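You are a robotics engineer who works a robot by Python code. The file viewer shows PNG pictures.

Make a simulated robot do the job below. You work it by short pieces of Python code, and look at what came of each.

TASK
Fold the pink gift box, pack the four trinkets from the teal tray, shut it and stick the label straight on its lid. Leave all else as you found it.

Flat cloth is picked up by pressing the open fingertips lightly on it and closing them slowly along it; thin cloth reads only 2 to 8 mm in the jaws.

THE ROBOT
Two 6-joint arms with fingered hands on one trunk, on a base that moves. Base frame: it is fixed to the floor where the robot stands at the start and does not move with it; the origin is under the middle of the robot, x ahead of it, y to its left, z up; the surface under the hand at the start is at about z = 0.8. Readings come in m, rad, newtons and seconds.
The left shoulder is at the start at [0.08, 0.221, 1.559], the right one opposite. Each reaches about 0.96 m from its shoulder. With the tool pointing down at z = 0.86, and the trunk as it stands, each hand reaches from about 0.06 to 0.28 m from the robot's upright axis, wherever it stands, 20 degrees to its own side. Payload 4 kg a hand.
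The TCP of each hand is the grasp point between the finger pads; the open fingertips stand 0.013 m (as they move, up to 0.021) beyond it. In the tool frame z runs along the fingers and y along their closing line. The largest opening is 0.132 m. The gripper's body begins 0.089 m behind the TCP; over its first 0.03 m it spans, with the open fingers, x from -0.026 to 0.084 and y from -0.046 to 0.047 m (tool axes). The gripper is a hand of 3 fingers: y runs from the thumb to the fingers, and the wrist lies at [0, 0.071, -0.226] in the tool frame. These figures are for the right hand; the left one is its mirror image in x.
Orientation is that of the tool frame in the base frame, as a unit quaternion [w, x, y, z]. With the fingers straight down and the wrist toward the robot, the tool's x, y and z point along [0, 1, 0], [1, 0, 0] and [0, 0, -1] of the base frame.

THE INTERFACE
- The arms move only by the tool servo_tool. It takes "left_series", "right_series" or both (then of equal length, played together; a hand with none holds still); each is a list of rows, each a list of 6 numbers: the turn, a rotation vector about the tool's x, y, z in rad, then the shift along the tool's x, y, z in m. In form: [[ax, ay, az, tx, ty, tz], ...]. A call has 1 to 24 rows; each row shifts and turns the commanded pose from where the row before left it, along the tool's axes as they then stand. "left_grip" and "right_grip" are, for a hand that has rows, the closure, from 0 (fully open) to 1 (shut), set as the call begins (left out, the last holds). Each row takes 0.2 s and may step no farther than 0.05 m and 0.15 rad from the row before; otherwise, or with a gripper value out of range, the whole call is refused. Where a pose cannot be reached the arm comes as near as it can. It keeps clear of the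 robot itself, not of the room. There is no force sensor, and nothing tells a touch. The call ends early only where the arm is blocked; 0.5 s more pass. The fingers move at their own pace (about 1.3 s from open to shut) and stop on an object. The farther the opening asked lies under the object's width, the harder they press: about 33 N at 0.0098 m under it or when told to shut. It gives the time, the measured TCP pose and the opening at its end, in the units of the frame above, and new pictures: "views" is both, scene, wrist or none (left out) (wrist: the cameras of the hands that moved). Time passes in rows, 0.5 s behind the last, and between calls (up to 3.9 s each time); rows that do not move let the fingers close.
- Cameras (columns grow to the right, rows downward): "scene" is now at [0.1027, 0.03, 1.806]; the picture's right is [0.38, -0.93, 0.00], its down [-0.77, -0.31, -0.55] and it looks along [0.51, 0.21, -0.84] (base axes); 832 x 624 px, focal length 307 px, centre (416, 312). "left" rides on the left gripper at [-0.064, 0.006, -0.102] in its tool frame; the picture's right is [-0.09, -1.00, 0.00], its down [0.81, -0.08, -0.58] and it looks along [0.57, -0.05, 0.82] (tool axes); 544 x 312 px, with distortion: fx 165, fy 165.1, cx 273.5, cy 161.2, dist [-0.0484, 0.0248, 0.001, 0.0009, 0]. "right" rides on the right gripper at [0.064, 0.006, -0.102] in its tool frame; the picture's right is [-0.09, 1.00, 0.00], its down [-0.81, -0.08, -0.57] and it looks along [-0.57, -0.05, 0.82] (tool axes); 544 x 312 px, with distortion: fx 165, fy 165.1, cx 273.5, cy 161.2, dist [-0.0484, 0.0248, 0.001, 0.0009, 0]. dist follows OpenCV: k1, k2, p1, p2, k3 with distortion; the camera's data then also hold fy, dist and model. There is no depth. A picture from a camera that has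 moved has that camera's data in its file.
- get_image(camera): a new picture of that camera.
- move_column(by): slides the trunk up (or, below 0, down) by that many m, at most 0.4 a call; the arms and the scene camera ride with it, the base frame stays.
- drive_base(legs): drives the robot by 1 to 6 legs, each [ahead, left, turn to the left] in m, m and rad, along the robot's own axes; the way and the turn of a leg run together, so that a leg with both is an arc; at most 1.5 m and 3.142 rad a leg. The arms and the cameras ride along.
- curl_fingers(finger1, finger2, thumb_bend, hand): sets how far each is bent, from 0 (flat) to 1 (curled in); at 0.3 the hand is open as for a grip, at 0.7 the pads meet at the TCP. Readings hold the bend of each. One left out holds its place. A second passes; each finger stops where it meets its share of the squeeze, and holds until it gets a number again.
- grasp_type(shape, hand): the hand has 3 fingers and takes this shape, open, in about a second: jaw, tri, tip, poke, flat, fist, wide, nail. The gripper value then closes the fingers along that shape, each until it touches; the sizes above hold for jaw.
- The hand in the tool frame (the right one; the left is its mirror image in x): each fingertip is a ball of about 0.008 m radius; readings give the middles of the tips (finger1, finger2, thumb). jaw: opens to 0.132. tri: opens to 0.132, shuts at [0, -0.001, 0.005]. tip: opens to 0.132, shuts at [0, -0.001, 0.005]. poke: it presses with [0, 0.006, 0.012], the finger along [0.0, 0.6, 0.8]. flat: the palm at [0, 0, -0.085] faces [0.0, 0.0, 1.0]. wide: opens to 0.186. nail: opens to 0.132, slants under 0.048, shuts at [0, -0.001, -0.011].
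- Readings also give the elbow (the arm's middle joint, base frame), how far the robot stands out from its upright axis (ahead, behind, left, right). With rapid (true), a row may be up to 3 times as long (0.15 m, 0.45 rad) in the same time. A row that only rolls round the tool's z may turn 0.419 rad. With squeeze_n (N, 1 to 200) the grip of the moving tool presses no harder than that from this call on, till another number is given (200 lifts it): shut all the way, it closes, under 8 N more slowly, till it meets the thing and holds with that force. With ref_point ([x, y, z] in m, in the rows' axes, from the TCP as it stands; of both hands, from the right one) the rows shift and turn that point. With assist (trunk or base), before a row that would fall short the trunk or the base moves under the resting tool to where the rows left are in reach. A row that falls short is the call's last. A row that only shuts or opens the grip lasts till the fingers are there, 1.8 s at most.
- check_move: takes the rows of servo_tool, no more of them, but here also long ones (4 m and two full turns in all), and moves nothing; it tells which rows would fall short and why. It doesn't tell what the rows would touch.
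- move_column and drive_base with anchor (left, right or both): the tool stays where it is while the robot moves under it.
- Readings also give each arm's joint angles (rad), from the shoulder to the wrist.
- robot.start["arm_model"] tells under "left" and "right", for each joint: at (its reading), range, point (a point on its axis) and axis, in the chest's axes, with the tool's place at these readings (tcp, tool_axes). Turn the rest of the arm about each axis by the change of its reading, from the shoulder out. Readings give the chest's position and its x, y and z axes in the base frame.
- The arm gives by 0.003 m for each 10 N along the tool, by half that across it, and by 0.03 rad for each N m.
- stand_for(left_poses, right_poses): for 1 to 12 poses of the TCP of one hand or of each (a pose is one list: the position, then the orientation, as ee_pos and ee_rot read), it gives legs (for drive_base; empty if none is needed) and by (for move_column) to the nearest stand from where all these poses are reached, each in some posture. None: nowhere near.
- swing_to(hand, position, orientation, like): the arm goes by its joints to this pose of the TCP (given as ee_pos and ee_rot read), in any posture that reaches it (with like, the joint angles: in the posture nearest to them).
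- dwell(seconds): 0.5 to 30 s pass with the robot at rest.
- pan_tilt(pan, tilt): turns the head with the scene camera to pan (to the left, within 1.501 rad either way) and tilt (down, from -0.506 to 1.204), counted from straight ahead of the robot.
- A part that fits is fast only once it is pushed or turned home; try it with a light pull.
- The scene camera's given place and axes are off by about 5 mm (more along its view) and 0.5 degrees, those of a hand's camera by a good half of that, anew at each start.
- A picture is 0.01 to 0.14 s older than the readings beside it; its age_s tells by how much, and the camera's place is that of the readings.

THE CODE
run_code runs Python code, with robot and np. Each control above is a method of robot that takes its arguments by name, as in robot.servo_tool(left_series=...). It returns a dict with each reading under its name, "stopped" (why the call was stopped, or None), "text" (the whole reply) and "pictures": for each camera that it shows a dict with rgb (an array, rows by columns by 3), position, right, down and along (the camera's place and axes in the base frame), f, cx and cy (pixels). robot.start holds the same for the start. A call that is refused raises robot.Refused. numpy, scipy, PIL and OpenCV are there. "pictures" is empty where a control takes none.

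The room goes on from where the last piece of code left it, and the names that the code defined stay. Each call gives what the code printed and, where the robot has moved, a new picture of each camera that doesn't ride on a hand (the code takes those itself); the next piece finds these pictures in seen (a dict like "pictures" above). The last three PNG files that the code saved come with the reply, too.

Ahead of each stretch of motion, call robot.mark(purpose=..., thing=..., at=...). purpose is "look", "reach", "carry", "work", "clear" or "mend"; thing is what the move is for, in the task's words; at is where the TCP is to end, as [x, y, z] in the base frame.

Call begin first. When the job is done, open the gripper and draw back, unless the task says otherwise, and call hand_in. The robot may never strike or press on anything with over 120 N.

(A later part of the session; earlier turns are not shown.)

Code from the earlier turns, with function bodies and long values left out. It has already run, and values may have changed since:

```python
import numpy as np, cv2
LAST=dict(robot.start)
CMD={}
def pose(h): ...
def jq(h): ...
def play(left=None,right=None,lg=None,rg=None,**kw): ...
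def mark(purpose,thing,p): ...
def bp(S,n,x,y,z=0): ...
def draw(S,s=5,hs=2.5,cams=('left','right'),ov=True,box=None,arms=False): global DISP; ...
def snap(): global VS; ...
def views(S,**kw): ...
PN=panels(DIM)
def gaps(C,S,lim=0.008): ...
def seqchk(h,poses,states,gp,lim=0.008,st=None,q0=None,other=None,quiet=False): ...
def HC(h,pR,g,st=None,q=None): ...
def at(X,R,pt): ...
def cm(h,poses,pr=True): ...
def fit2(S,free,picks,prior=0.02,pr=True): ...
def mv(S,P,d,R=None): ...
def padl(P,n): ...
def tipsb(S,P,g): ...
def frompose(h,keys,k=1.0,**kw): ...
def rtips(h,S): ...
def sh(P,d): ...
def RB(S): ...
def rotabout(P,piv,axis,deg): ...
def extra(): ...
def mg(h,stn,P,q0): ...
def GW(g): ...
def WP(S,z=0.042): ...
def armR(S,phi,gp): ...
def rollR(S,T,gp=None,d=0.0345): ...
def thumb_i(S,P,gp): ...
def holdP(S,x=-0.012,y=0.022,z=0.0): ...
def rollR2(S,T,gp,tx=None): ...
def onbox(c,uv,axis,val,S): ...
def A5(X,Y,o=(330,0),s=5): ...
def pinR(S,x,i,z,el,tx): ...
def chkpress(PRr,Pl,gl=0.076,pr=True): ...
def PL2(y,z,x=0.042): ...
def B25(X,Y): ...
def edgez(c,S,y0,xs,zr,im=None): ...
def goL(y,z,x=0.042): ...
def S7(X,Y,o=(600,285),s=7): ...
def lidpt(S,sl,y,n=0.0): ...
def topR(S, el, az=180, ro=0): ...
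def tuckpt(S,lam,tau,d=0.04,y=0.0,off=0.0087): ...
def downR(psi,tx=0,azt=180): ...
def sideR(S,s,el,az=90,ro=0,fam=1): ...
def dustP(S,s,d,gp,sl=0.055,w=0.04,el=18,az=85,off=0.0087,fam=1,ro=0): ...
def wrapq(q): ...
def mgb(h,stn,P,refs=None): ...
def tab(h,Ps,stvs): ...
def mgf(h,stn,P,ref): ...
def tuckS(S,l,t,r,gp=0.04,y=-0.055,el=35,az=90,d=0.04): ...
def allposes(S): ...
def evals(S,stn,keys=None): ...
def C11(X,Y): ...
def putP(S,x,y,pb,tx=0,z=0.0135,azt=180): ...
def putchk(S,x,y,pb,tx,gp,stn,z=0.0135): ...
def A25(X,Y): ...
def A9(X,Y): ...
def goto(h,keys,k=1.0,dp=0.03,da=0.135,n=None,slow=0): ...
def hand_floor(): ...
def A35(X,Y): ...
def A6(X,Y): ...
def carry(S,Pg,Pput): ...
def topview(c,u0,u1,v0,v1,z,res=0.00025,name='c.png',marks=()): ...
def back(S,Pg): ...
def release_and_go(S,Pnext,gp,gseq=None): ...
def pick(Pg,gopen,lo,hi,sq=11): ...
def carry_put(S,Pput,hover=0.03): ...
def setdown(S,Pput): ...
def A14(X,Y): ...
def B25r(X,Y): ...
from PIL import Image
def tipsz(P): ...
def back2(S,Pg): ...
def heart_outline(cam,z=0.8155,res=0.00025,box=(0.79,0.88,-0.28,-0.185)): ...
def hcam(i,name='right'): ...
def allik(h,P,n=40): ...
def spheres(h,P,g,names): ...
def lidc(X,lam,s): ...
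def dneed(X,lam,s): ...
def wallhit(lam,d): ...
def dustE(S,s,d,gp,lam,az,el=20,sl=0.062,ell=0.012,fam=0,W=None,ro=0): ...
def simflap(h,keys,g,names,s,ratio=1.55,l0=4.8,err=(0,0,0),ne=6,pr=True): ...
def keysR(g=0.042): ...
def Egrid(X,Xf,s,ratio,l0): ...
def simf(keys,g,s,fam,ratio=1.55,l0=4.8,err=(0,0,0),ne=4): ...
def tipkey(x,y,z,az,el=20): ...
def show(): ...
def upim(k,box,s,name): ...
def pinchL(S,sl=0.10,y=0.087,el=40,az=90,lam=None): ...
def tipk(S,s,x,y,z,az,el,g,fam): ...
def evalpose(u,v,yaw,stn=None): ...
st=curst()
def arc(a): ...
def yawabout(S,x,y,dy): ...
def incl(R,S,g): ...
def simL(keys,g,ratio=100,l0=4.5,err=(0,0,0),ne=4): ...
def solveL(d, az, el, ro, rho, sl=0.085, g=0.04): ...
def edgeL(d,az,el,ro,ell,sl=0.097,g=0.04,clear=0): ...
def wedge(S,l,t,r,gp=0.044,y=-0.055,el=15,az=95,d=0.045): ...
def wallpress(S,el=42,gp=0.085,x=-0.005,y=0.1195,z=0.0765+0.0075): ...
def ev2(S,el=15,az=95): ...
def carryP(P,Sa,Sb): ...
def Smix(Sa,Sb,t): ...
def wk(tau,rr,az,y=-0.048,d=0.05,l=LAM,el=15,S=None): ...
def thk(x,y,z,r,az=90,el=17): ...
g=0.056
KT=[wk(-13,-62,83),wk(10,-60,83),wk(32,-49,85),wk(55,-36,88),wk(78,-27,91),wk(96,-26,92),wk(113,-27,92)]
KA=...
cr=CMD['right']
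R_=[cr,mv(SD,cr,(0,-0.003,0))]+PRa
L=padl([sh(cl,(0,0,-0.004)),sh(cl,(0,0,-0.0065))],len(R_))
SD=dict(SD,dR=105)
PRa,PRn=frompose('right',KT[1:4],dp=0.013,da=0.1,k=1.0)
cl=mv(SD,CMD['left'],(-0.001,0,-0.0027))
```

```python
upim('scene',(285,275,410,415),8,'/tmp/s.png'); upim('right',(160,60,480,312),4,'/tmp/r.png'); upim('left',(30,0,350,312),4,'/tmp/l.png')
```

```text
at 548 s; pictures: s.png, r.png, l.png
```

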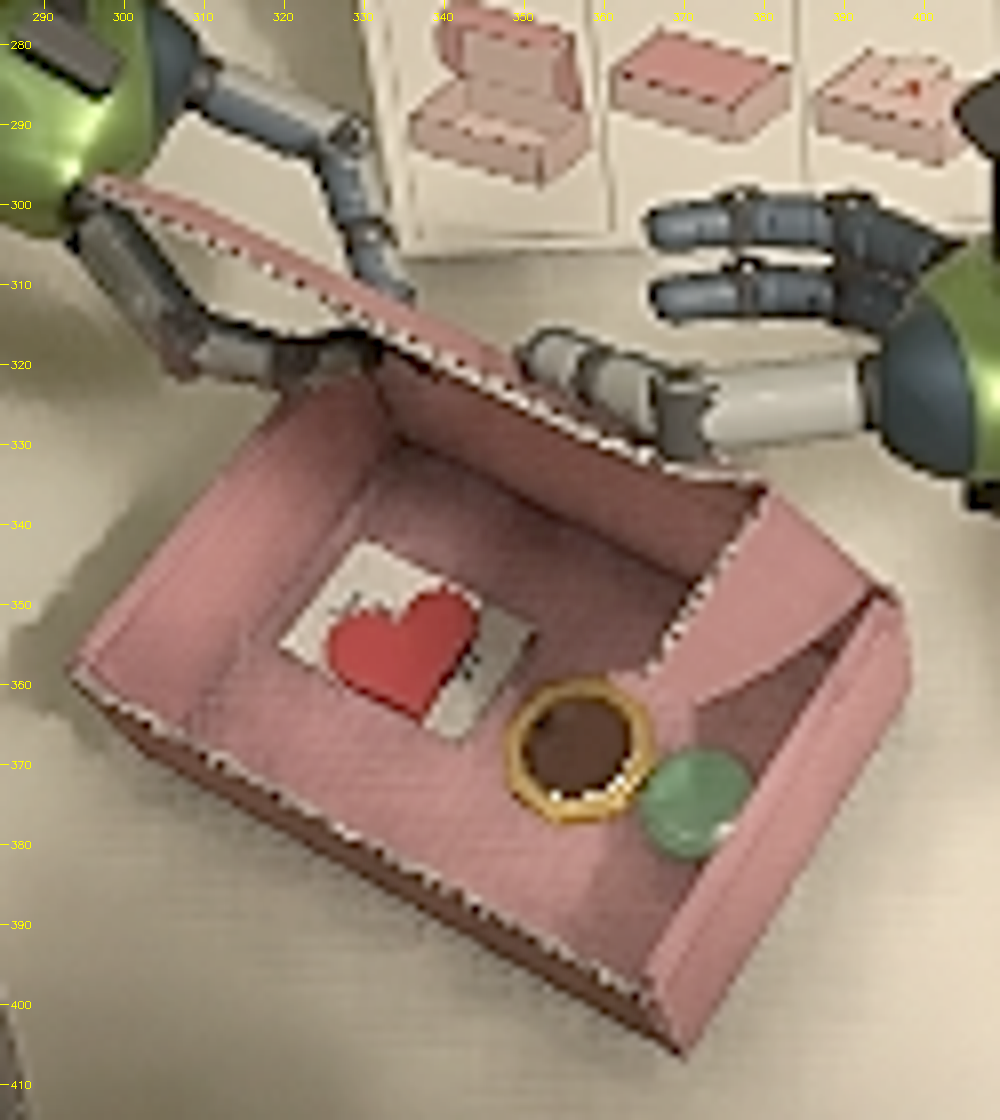

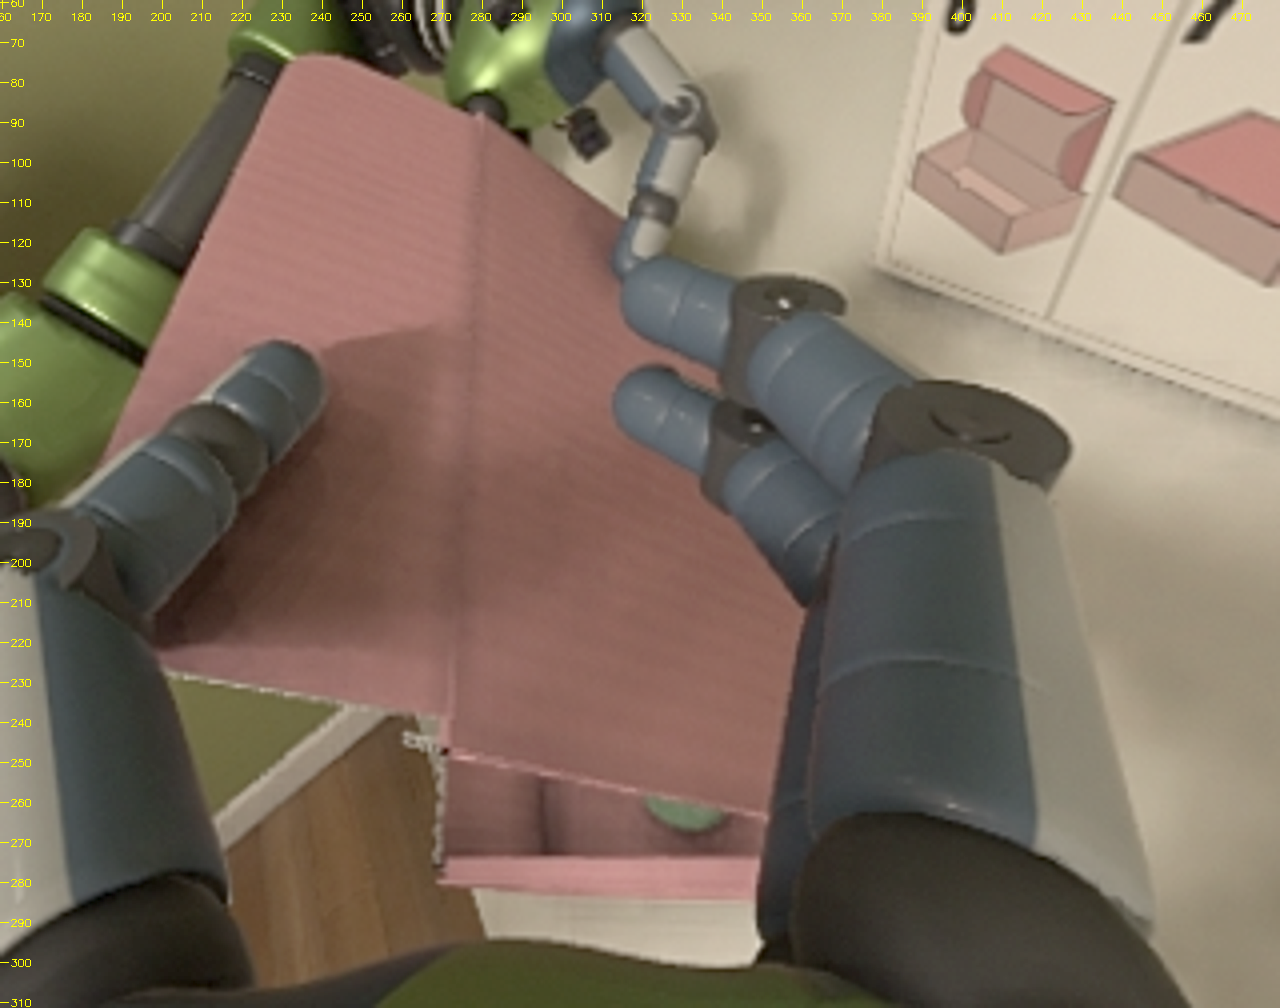

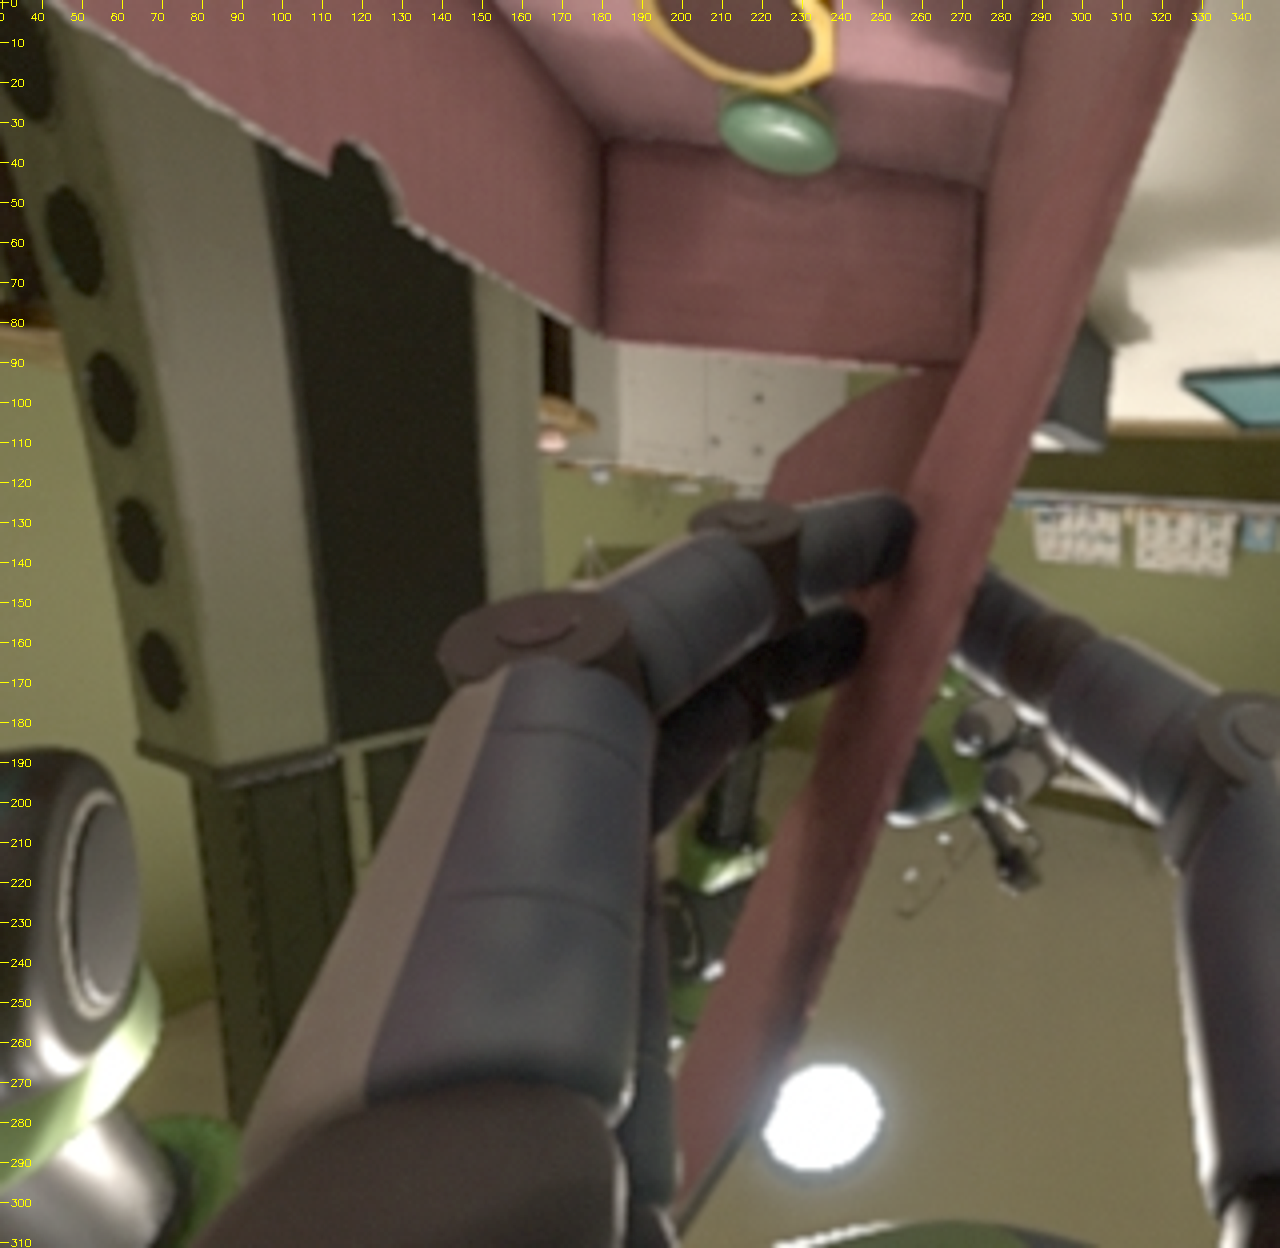

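```python
picks=[('right','lid',(0.3027,0.105),280,88),('right','lid',(0.3027,-0.1027),272,238.5),('right','T',(0.3695,0.09),236,74),('right','T',('e',(0.3724,-0.08),(0.3724,0.08)),205,130),('right','T',('e',(0.31,-0.1027),(0.35,-0.1027)),220,230.5),
('right','base',(-0.079,-0.12,0.0765),269,281),
('left','base',(-0.076,-0.1105,0.001),181,35.5),('left','base',(-0.076,-0.1105,0.0765),180,83),('left','base',(0.076,-0.1105,0.001),274,46),
('scene','base',(-0.079,0.119,0.0765),293,358.5),('scene','base',(-0.079,-0.12,0),370,406.5),('scene','base',(0.079,-0.12,0),398.5,360),('scene','base',(0.076,0.1105,0.001),334,329.5),('scene','lid',(0.3,-0.1073),380.5,335.5),('scene','dR',(0.2717,-0.1736),365,359)]
SK=fit2(dict(SD,lid=15,T=15),['u','v','yaw','lid','T','dR'],picks)
S_=fit2(dict(SD,lid=15,T=15),['u','v','yaw','lid','T','dR','z','pitch','roll'],picks)
print([np.round(bp(S_,'base',x,y),4) for x in (-0.079,0.079) for y in (-0.12,0.12)])
print(rtips('left',SK),rtips('right',SK)); views(S_)
```

```text
{'u': 0.7148, 'v': 0.2463, 'yaw': -28.3324, 'lid': 16.6999, 'T': 13.3451, 'dR': 104.9846} res [-0.1  0.   0.7  0.8 -2.4 -0.2  1.   0.2  0.8  0.2 -2.1 -4.4 -0.   0.3  2.9 -2.2  0.  -0.1  0.9  1.   0.9  0.1  1.4 -0.4  0.8 -0.3  0.3 -0.3]
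{'u': 0.7137, 'v': 0.2451, 'yaw': -28.5069, 'lid': 17.7271, 'T': 13.208, 'dR': 104.9128, 'z': 0.8023, 'pitch': 0.7795, 'roll': -0.517} res [ 0.7  0.5 -0.   0.2 -1.4  0.2  0.7 -0.8 -0.2  0.5 -2.2 -1.9  0.4  2.3  2.3 -1.2  0.3 -0.4  1.   1.2  1.2  0.5  2.   0.1  0.6 -0.3  0.2 -0.2]
[array([0.587 , 0.1773, 0.8044]), array([0.7016, 0.3883, 0.8023]), array([0.7259, 0.1019, 0.8023]), array([0.8404, 0.3129, 0.8001])]
[array([0.044 , 0.0669, 0.1432]), array([0.036 , 0.0552, 0.1631]), array([0.0597, 0.0646, 0.1555])] [array([ 0.0889, -0.0406,  0.232 ]), array([ 0.0767, -0.0475,  0.2128]), array([ 0.0221, -0.0502,  0.2616])]
at 548 s; pictures: a.png, b.png
```

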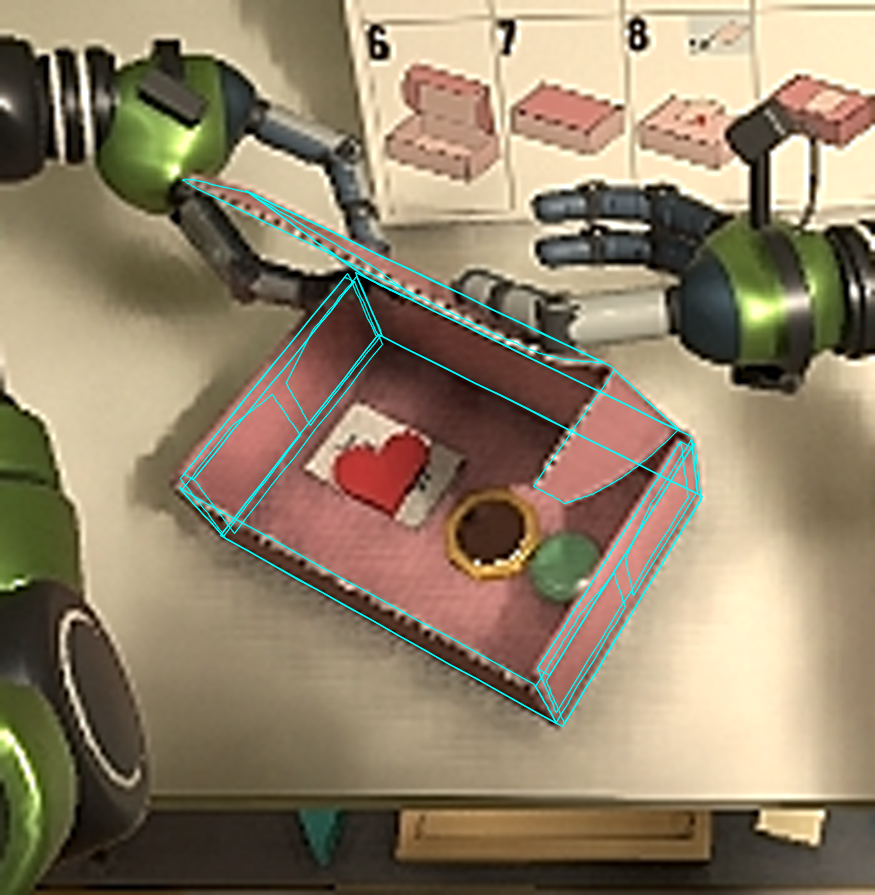

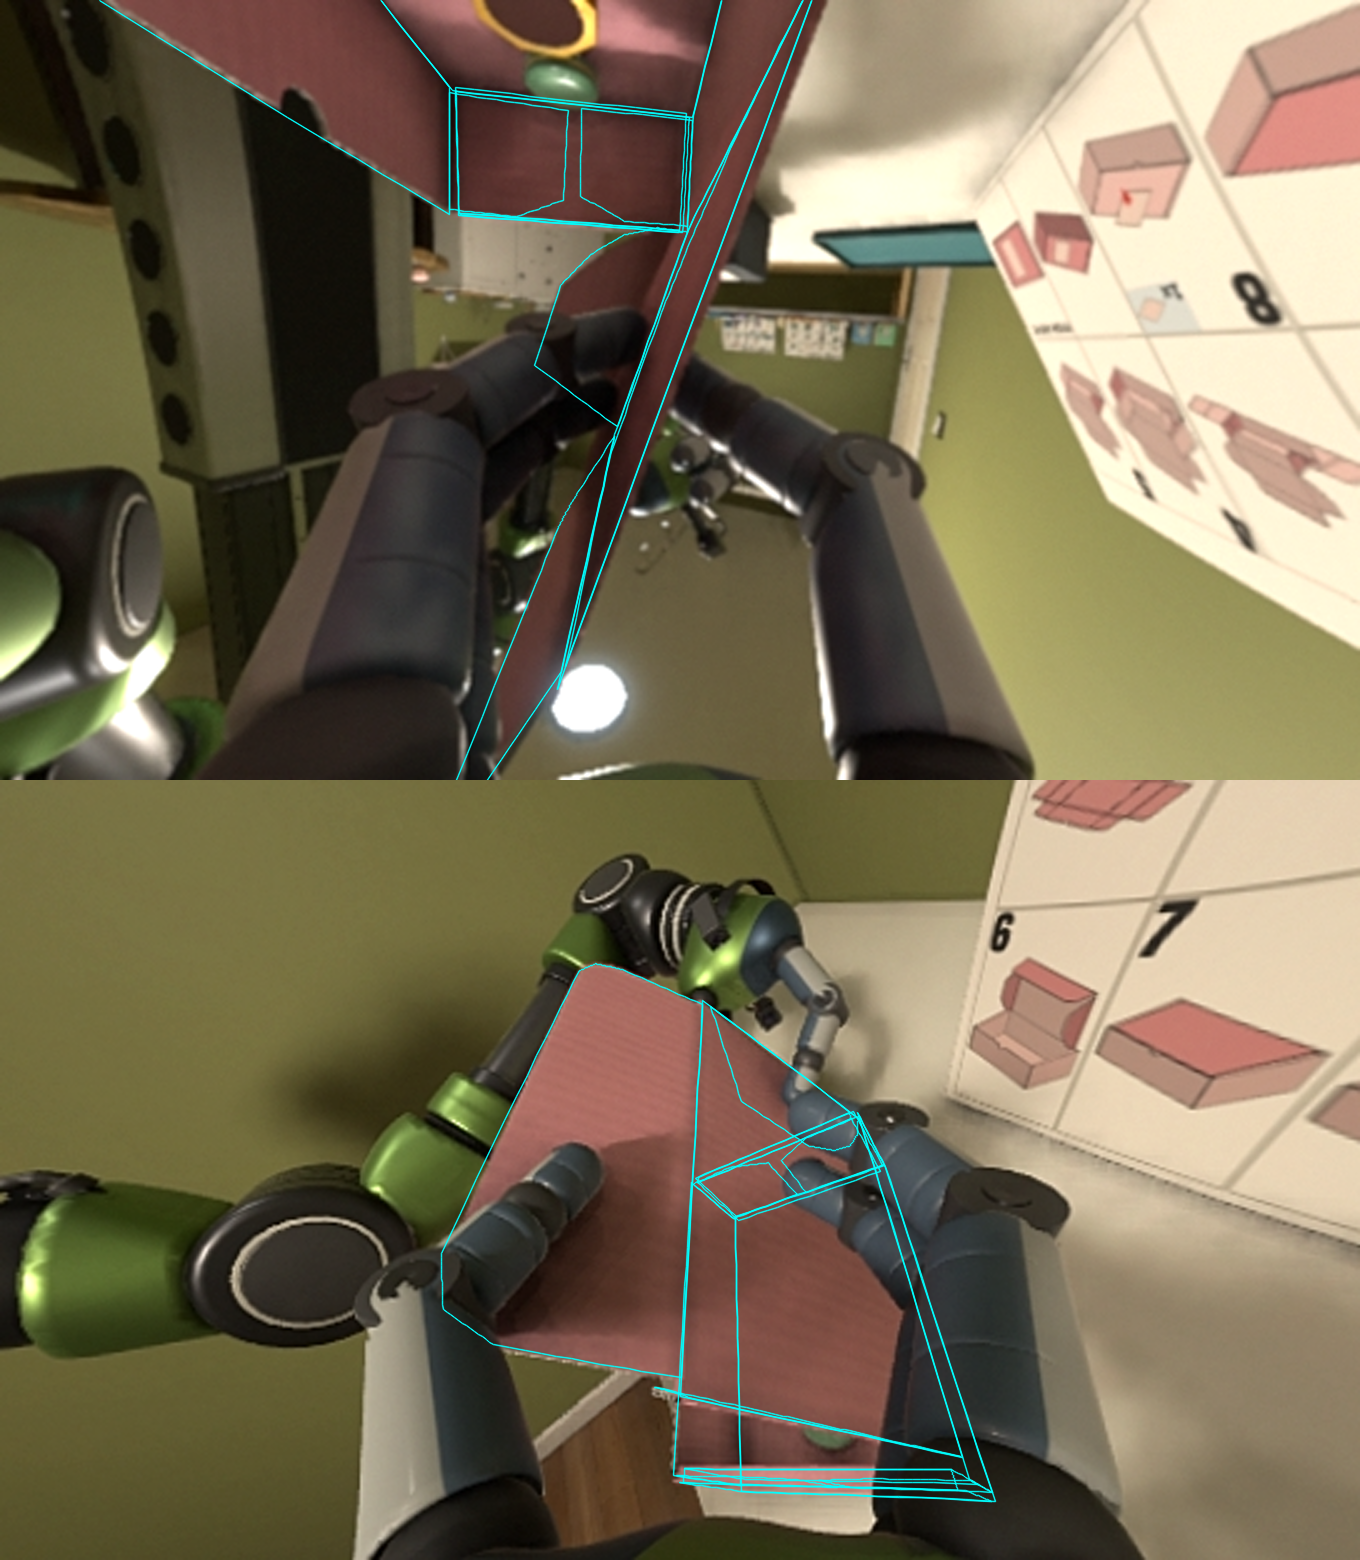

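```python
SD=dict(SK,u=0.7143,v=0.2458,yaw=-28.4,lid=15,T=7,dR=105)
def tuckP(S,l,t,lead=0,d=0.045,y=-0.07,az=90,el=5):
    X=tuckpt(S,l,t,d=d,y=y,off=0)
    return rotabout(at(X,sideR(S,-1,el,az,0,0),[0,-0.0005,0.005]),X,RB(S)[:,1],-(l+t+lead))
qr=jq('right');q_=qr
for t,lead in ((7,0),(20,12),(35,14),(50,12),(65,8),(80,5)):
    row=[]
    for az,el in ((90,5),(80,5),(90,15)):
        P=tuckP(SD,12,t,lead,az=az,el=el);m_,qq=mg('right',st,P,q_)
        G=gaps(HC('right',P,0.003,st,qq),dict(SD,lid=12,T=t),0.02)
        row.append('az%d el%d m%.2f dR %.0f'%(az,el,m_,1e3*min([v for k,v in G.items() if k[1]!='T']+[0.02])))
        if (az,el)==(90,5): q_=qq;q0_=qq
    print(t,' | '.join(row),np.round(q0_,2))
print(mgf('left',st,wallpress(SD),jq('left')),{k:round(v*1e3,1) for k,v in gaps(HC('left',wallpress(SD),0.085),dict(SD,dL=105),0.015).items()})
```

```text
7 az90 el5 m0.49 dR 20 | az80 el5 m0.27 dR 20 | az90 el15 m0.44 dR 20 [-0.32 -0.08  2.    1.26 -1.52  0.17]
20 az90 el5 m0.47 dR 20 | az80 el5 m0.30 dR 20 | az90 el15 m0.38 dR 20 [-0.4  -0.13  2.1   0.94 -1.46 -0.06]
35 az90 el5 m0.42 dR 20 | az80 el5 m0.39 dR 20 | az90 el15 m0.35 dR 20 [-0.48 -0.18  2.14  0.72 -1.35 -0.21]
50 az90 el5 m0.41 dR 20 | az80 el5 m0.37 dR 20 | az90 el15 m0.36 dR 20 [-0.54 -0.22  2.16  0.54 -1.24 -0.31]
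65 az90 el5 m0.42 dR 9 | az80 el5 m0.36 dR 14 | az90 el15 m0.39 dR 13 [-0.6  -0.25  2.15  0.39 -1.12 -0.38]
80 az90 el5 m0.44 dR -3 | az80 el5 m0.38 dR 3 | az90 el15 m0.44 dR -1 [-0.65 -0.28  2.12  0.23 -0.98 -0.44]
0.2492432605008359 {('f12', 'eFL'): np.float64(9.3), ('f12', 'SL'): np.float64(5.7), ('f12', 'tL'): np.float64(10.2), ('f22', 'eFL'): np.float64(4.3), ('f22', 'SL'): np.float64(2.5), ('f22', 'tL'): np.float64(-0.5), ('f22', 'IL'): np.float64(4.9), ('th2', 'eBL'): np.float64(5.5), ('th2', 'SL'): np.float64(1.8), ('th2', 'tL'): np.float64(-1.3), ('th2', 'IL'): np.float64(3.9), ('th2', 'dL'): np.float64(7.7)}
at 548 s; pictures: none, as the robot has not moved
```

```python
import inspect
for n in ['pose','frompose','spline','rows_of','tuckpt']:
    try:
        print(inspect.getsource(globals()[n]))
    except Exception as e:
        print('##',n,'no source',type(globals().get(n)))
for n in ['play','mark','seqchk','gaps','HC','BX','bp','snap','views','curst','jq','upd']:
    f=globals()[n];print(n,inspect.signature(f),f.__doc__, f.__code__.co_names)
print(LAST['text'])
snap()
Image.fromarray(VS['scene']['rgb']).save('a.png')
Image.fromarray(np.vstack([VS['left']['rgb'],VS['right']['rgb']])).resize((1088,1248)).save('b.png')
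```

```text
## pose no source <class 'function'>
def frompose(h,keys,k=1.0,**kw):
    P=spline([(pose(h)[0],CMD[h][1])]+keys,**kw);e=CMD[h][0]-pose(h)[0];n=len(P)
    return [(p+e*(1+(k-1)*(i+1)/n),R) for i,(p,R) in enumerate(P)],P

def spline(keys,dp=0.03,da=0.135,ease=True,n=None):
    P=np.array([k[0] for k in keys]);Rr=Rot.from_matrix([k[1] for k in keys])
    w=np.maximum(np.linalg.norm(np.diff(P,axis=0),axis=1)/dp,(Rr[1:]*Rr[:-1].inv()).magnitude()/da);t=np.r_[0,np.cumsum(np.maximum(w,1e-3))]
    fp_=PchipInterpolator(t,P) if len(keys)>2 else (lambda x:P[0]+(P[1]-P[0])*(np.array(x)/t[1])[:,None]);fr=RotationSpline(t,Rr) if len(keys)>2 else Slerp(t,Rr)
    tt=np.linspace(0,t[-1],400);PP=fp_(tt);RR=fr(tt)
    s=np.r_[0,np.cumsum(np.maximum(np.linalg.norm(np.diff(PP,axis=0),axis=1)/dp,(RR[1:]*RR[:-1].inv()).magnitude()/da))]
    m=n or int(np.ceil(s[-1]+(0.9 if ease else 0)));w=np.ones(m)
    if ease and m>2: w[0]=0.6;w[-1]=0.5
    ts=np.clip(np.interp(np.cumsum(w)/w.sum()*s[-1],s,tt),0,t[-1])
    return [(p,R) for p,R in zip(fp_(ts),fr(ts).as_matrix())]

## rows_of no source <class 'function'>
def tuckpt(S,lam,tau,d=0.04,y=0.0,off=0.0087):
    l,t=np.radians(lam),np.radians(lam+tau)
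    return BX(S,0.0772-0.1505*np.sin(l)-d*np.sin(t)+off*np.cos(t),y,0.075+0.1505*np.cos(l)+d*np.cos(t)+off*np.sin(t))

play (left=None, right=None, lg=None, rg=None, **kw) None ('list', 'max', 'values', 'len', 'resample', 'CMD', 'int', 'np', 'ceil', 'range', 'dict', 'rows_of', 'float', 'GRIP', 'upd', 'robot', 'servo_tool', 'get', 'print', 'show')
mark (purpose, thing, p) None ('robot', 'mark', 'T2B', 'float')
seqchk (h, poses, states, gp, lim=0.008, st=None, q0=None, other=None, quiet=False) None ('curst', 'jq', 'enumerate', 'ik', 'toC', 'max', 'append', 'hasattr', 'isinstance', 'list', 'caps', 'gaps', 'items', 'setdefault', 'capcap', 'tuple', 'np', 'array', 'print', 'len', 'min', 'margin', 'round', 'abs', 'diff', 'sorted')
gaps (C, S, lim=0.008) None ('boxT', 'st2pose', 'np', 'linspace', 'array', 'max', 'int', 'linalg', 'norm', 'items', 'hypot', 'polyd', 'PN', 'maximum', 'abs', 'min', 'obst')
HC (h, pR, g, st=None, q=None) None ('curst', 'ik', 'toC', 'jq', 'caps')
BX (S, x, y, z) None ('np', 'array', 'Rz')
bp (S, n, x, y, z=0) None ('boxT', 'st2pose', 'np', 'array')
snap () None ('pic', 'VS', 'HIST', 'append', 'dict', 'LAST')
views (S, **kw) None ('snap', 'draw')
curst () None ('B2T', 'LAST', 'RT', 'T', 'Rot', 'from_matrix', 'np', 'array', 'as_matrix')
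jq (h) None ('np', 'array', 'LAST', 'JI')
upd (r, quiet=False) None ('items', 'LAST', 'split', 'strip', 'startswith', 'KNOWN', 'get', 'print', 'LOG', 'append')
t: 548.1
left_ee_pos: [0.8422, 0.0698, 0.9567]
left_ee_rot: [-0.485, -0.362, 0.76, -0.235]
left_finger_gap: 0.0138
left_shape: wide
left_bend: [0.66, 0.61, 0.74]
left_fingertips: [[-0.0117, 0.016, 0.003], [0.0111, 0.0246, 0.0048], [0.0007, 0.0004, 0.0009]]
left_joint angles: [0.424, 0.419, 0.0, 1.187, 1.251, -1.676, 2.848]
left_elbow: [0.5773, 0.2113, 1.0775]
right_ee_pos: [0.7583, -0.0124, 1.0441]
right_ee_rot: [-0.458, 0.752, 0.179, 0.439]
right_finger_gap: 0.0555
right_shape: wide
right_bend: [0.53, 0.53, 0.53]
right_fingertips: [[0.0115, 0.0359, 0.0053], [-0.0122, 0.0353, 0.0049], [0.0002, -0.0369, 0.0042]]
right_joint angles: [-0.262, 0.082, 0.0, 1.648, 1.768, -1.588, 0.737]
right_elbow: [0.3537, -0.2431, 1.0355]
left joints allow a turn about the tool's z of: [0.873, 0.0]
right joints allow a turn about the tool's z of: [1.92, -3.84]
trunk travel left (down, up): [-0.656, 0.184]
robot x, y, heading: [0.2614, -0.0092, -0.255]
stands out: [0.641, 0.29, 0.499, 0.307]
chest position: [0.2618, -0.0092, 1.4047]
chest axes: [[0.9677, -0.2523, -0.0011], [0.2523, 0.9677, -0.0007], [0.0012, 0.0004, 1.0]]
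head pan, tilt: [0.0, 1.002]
at 548 s; pictures: a.png, b.png
```

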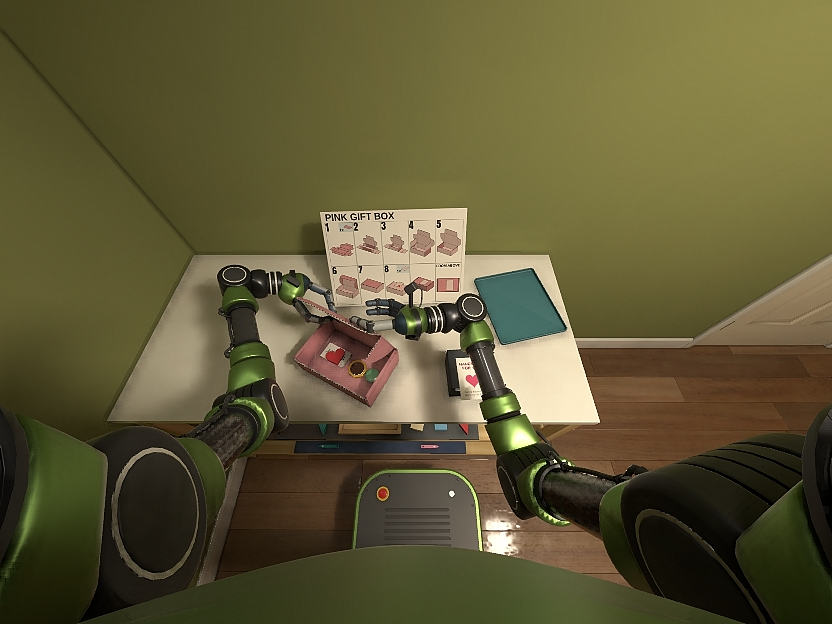

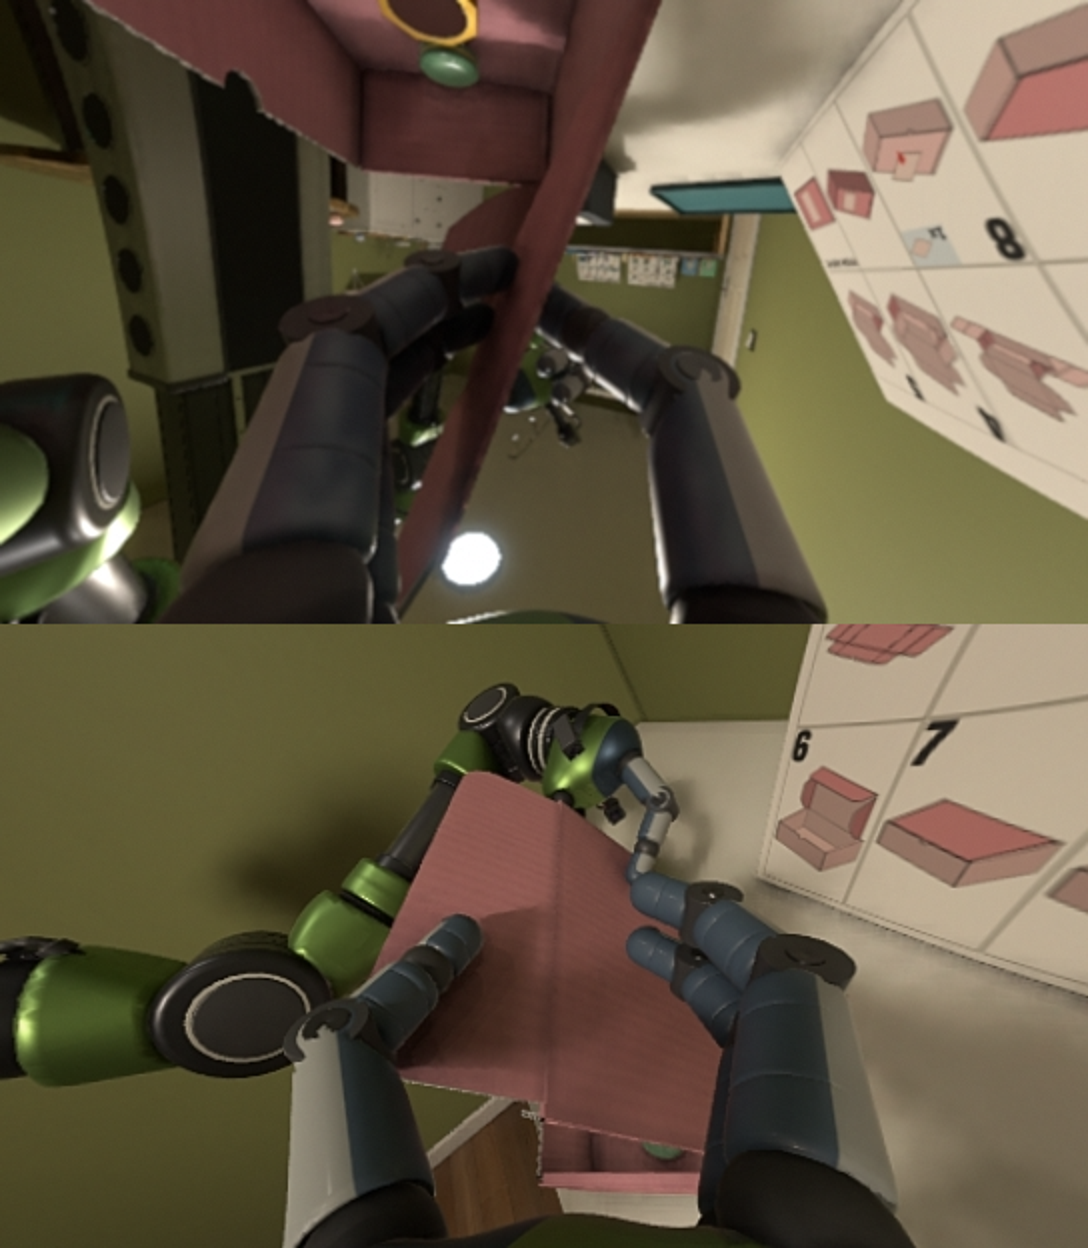

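```python
print(g, rtips('right',SK))
K=[thk(0.034,-0.054,0.279,-24,90,15),thk(0.014,-0.062,0.304,-4,90,11),thk(-0.013,-0.068,0.283,13,90,7),tuckP(SD,15,7,0)]
PR,PN_=frompose('right',K,k=0.0,dp=0.022,da=0.135)
print(len(PR))
for P in PN_: print([list(map(float,t)) for t in tipsb(SD,P,g)])
r_=seqchk('right',PN_,SD,g,lim=0.012,other=HC('left',pose('left'),0.01))
cm('right',PR)
```

```text
0.056 [array([ 0.0889, -0.0406,  0.232 ]), array([ 0.0767, -0.0475,  0.2128]), array([ 0.0221, -0.0502,  0.2616])]
9
[[0.0979, -0.0445, 0.2438], [0.087, -0.051, 0.2234], [0.0288, -0.0521, 0.269]]
[[0.1053, -0.0503, 0.2652], [0.0963, -0.0564, 0.2438], [0.0336, -0.0538, 0.283]]
[[0.101, -0.0532, 0.2885], [0.0946, -0.0588, 0.266], [0.0275, -0.0557, 0.297]]
[[0.093, -0.0566, 0.3063], [0.0895, -0.0616, 0.2831], [0.0191, -0.0596, 0.3056]]
[[0.0834, -0.06, 0.3135], [0.0829, -0.0643, 0.2899], [0.0102, -0.0633, 0.3035]]
[[0.0676, -0.0631, 0.3148], [0.0701, -0.0667, 0.2912], [-0.0037, -0.0661, 0.2956]]
[[0.0554, -0.0656, 0.3123], [0.0608, -0.0685, 0.2891], [-0.013, -0.068, 0.2843]]
[[0.0515, -0.0678, 0.2974], [0.0595, -0.0701, 0.2749], [-0.0133, -0.07, 0.2619]]
[[0.0508, -0.069, 0.2884], [0.0597, -0.071, 0.2662], [-0.0125, -0.071, 0.25]]
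right 9 rows; ikerr 0.0000 margin [1.52 1.04 0.49 1.14 0.43 2.24] max step 0.15 other (np.float64(0.113), 'f22', 'f22', 0) q end [-0.35 -0.11  2.03  1.21 -1.5   0.15]
    ('th0', 'T') rows 0-0 min 0.9 mm at 0
    ('th1', 'T') rows 0-2 min -6.5 mm at 0
    ('th2', 'T') rows 0-4 min -5.0 mm at 0
   CM: every row is in reach
at 548 s; pictures: scene
```

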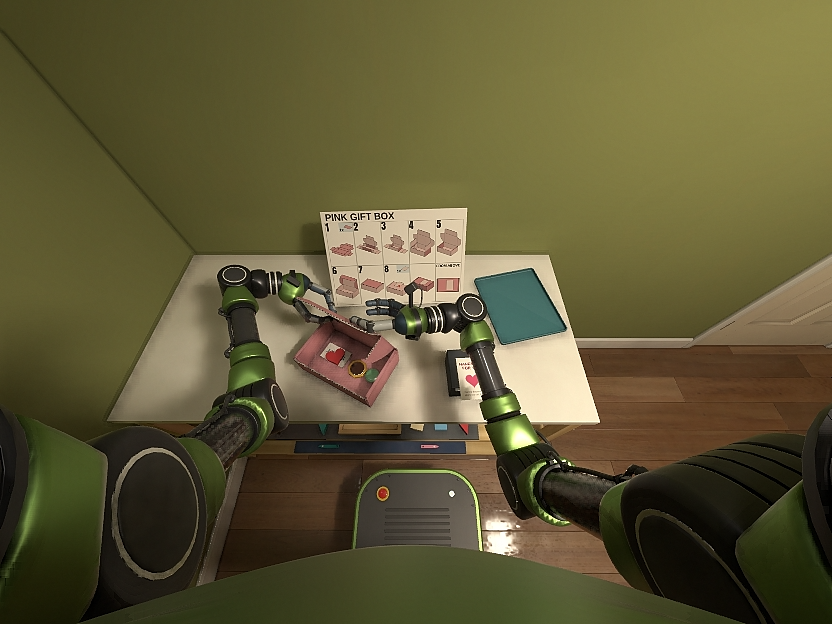

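```python
K=[thk(0.041,-0.054,0.280,-24,90,15),thk(0.020,-0.062,0.308,-4,90,11),thk(-0.012,-0.068,0.286,13,90,7),tuckP(SD,15,7,0)]
PR,PN_=frompose('right',K,k=0.5,dp=0.022,da=0.135)
seqchk('right',PN_,SD,g,lim=0.012)
if cm('right',PR):
    mark('reach','tuck flap of the gift box lid',PN_[-1][0])
    play(right=PR)
    extra()
    snap()
    print(rtips('right',SD))
    Image.fromarray(np.vstack([VS['left']['rgb'],VS['right']['rgb']])).resize((1088,1248)).save('b.png')
    upim('scene',(260,270,440,420),6,'a.png')
```

```text
right 9 rows; ikerr 0.0000 margin [1.52 1.04 0.49 1.14 0.43 2.24] max step 0.15 other (9,) q end [-0.35 -0.11  2.03  1.21 -1.5   0.15]
    ('th0', 'T') rows 0-0 min 1.2 mm at 0
    ('th1', 'T') rows 0-1 min -4.4 mm at 0
    ('th2', 'T') rows 0-5 min -2.9 mm at 0
   CM: every row is in reach
left p [0.8016 0.2749 0.957 ] err mm [ 1.  -0.4  3.9] deg [-0.4 -0.1 -0.4] gap 0.0138 q [ 0.42  0.42  1.19  1.25 -1.67  2.85]
right p [0.6972 0.1668 1.0649] err mm [-0.1 -4.2  0. ] deg [-0.  -0.2 -0.1] gap 0.0564 q [-0.34 -0.13  2.04  1.22 -1.5   0.14]
['t: 550.4'] None
[array([ 0.0517, -0.0714,  0.2871]), array([ 0.06  , -0.0739,  0.2651]), array([-0.0128, -0.0732,  0.2487])]
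at 550 s; pictures: scene, b.png, a.png
```

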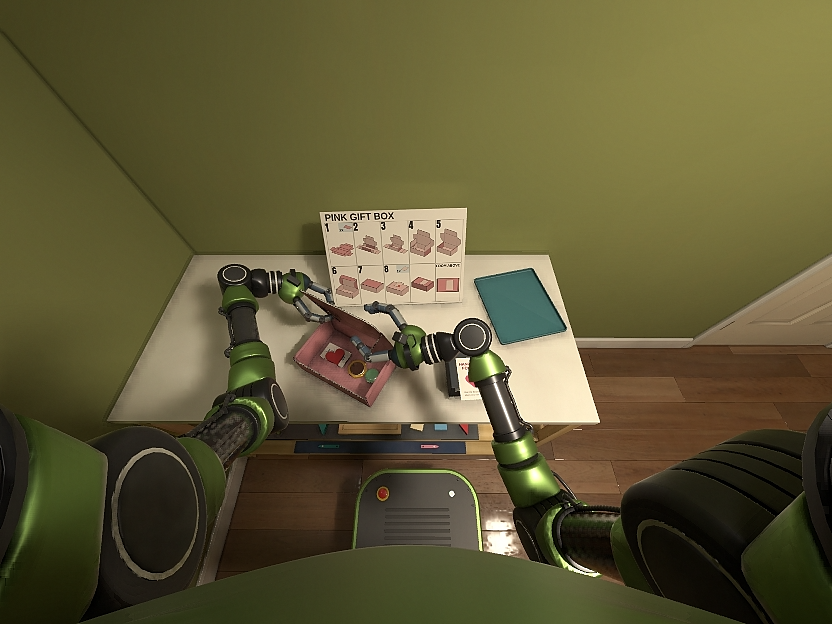

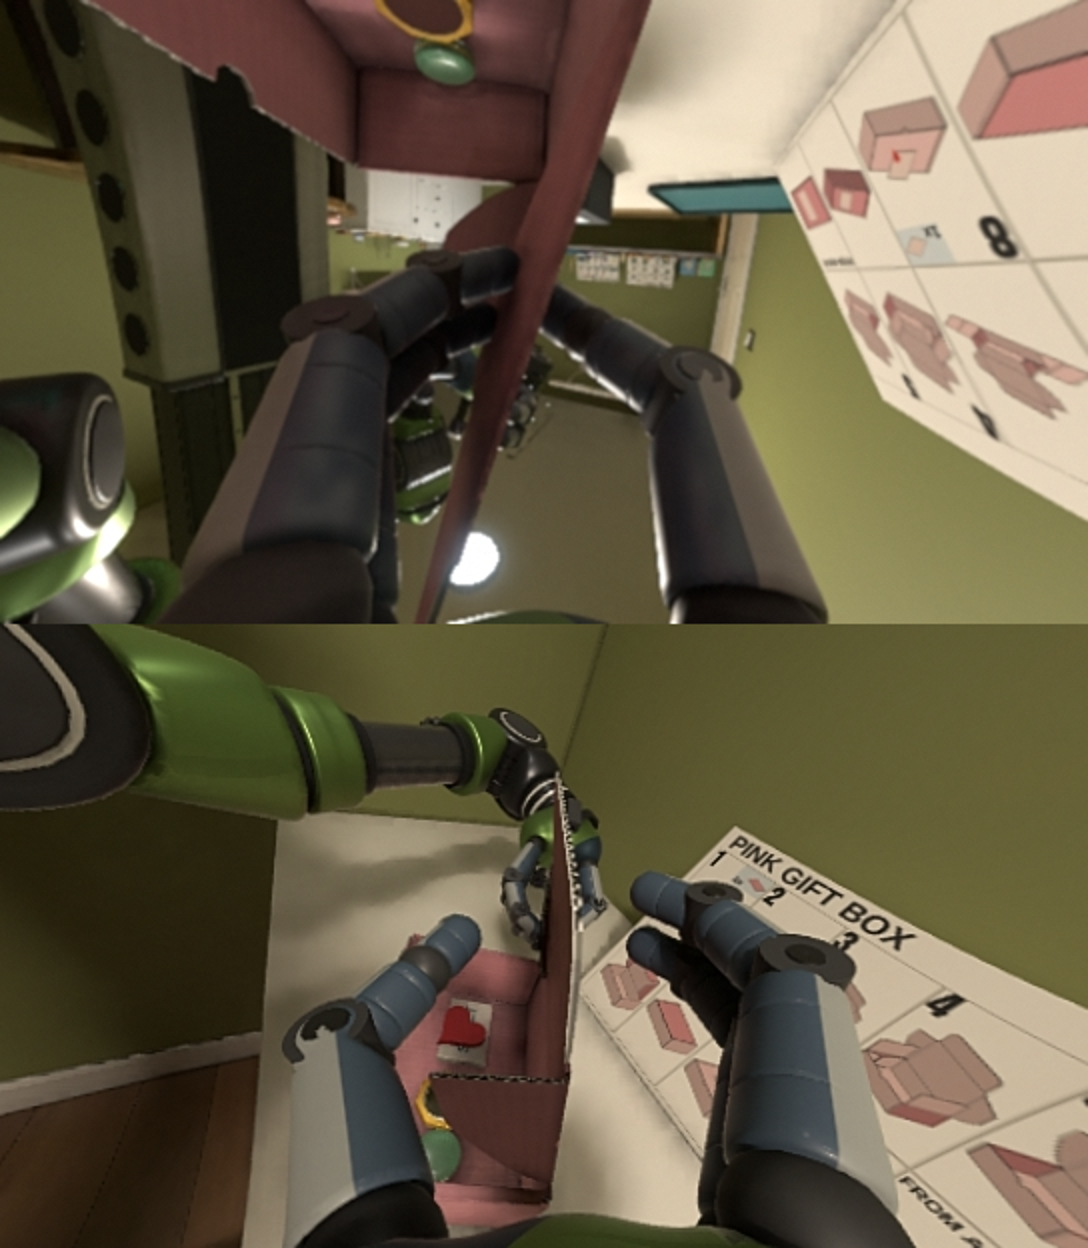

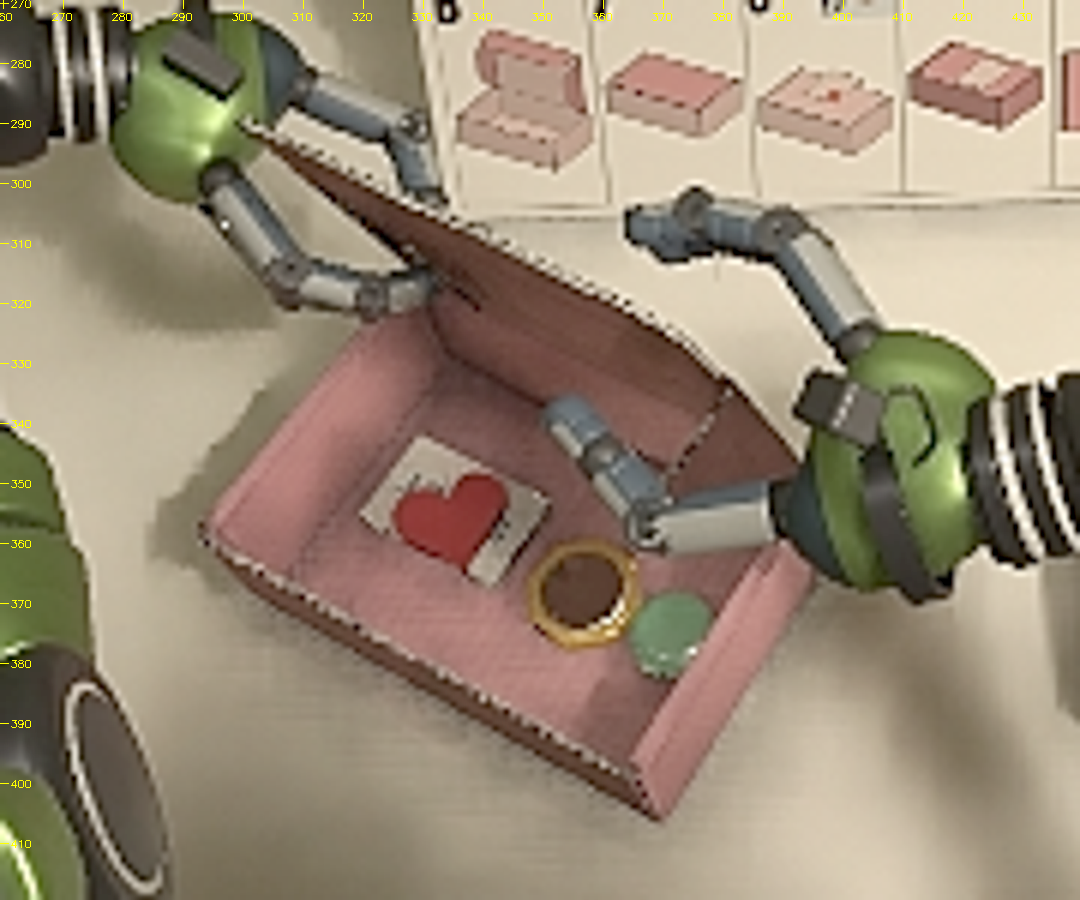

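```python
print({k:np.round(np.array(v),4).tolist() for k,v in PN.items() if k in('lid','T','dR','dL','B','F')} if isinstance(PN,dict) else type(PN))
import types
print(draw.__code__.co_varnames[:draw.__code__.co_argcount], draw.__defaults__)
upim('right',(190,60,330,300),5,'b.png')
```

```text
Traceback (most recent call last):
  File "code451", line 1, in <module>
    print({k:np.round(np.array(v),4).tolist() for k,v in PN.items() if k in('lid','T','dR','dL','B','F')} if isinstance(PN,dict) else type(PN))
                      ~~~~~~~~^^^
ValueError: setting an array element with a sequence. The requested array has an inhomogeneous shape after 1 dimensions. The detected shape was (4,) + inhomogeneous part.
at 550 s; pictures: none, as the robot has not moved
```

```python
for k in ('lid','T','dR','dL','B','F'):
    print(k,[np.round(np.array(x),4).tolist() if not isinstance(x,str) and x is not None else x for x in PN[k]])
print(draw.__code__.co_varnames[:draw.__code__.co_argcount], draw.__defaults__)
upim('right',(190,60,330,300),5,'b.png')
```

```text
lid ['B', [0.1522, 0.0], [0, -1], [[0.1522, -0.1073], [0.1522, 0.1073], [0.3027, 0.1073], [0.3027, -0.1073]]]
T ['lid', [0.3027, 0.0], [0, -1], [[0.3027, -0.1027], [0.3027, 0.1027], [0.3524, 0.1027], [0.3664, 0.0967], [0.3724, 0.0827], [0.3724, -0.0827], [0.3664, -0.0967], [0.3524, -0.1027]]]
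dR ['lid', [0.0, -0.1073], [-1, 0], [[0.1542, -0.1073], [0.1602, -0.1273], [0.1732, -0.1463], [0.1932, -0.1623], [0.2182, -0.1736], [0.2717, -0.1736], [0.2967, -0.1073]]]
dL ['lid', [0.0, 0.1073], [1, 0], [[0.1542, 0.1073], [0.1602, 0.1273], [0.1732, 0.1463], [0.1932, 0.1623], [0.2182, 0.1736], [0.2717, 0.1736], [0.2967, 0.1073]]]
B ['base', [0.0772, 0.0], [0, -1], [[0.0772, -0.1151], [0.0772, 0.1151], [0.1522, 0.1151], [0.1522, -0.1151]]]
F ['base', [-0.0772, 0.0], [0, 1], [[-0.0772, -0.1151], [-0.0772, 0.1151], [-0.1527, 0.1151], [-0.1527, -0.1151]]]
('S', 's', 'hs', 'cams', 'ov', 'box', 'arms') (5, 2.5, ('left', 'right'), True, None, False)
at 550 s; pictures: b.png
```

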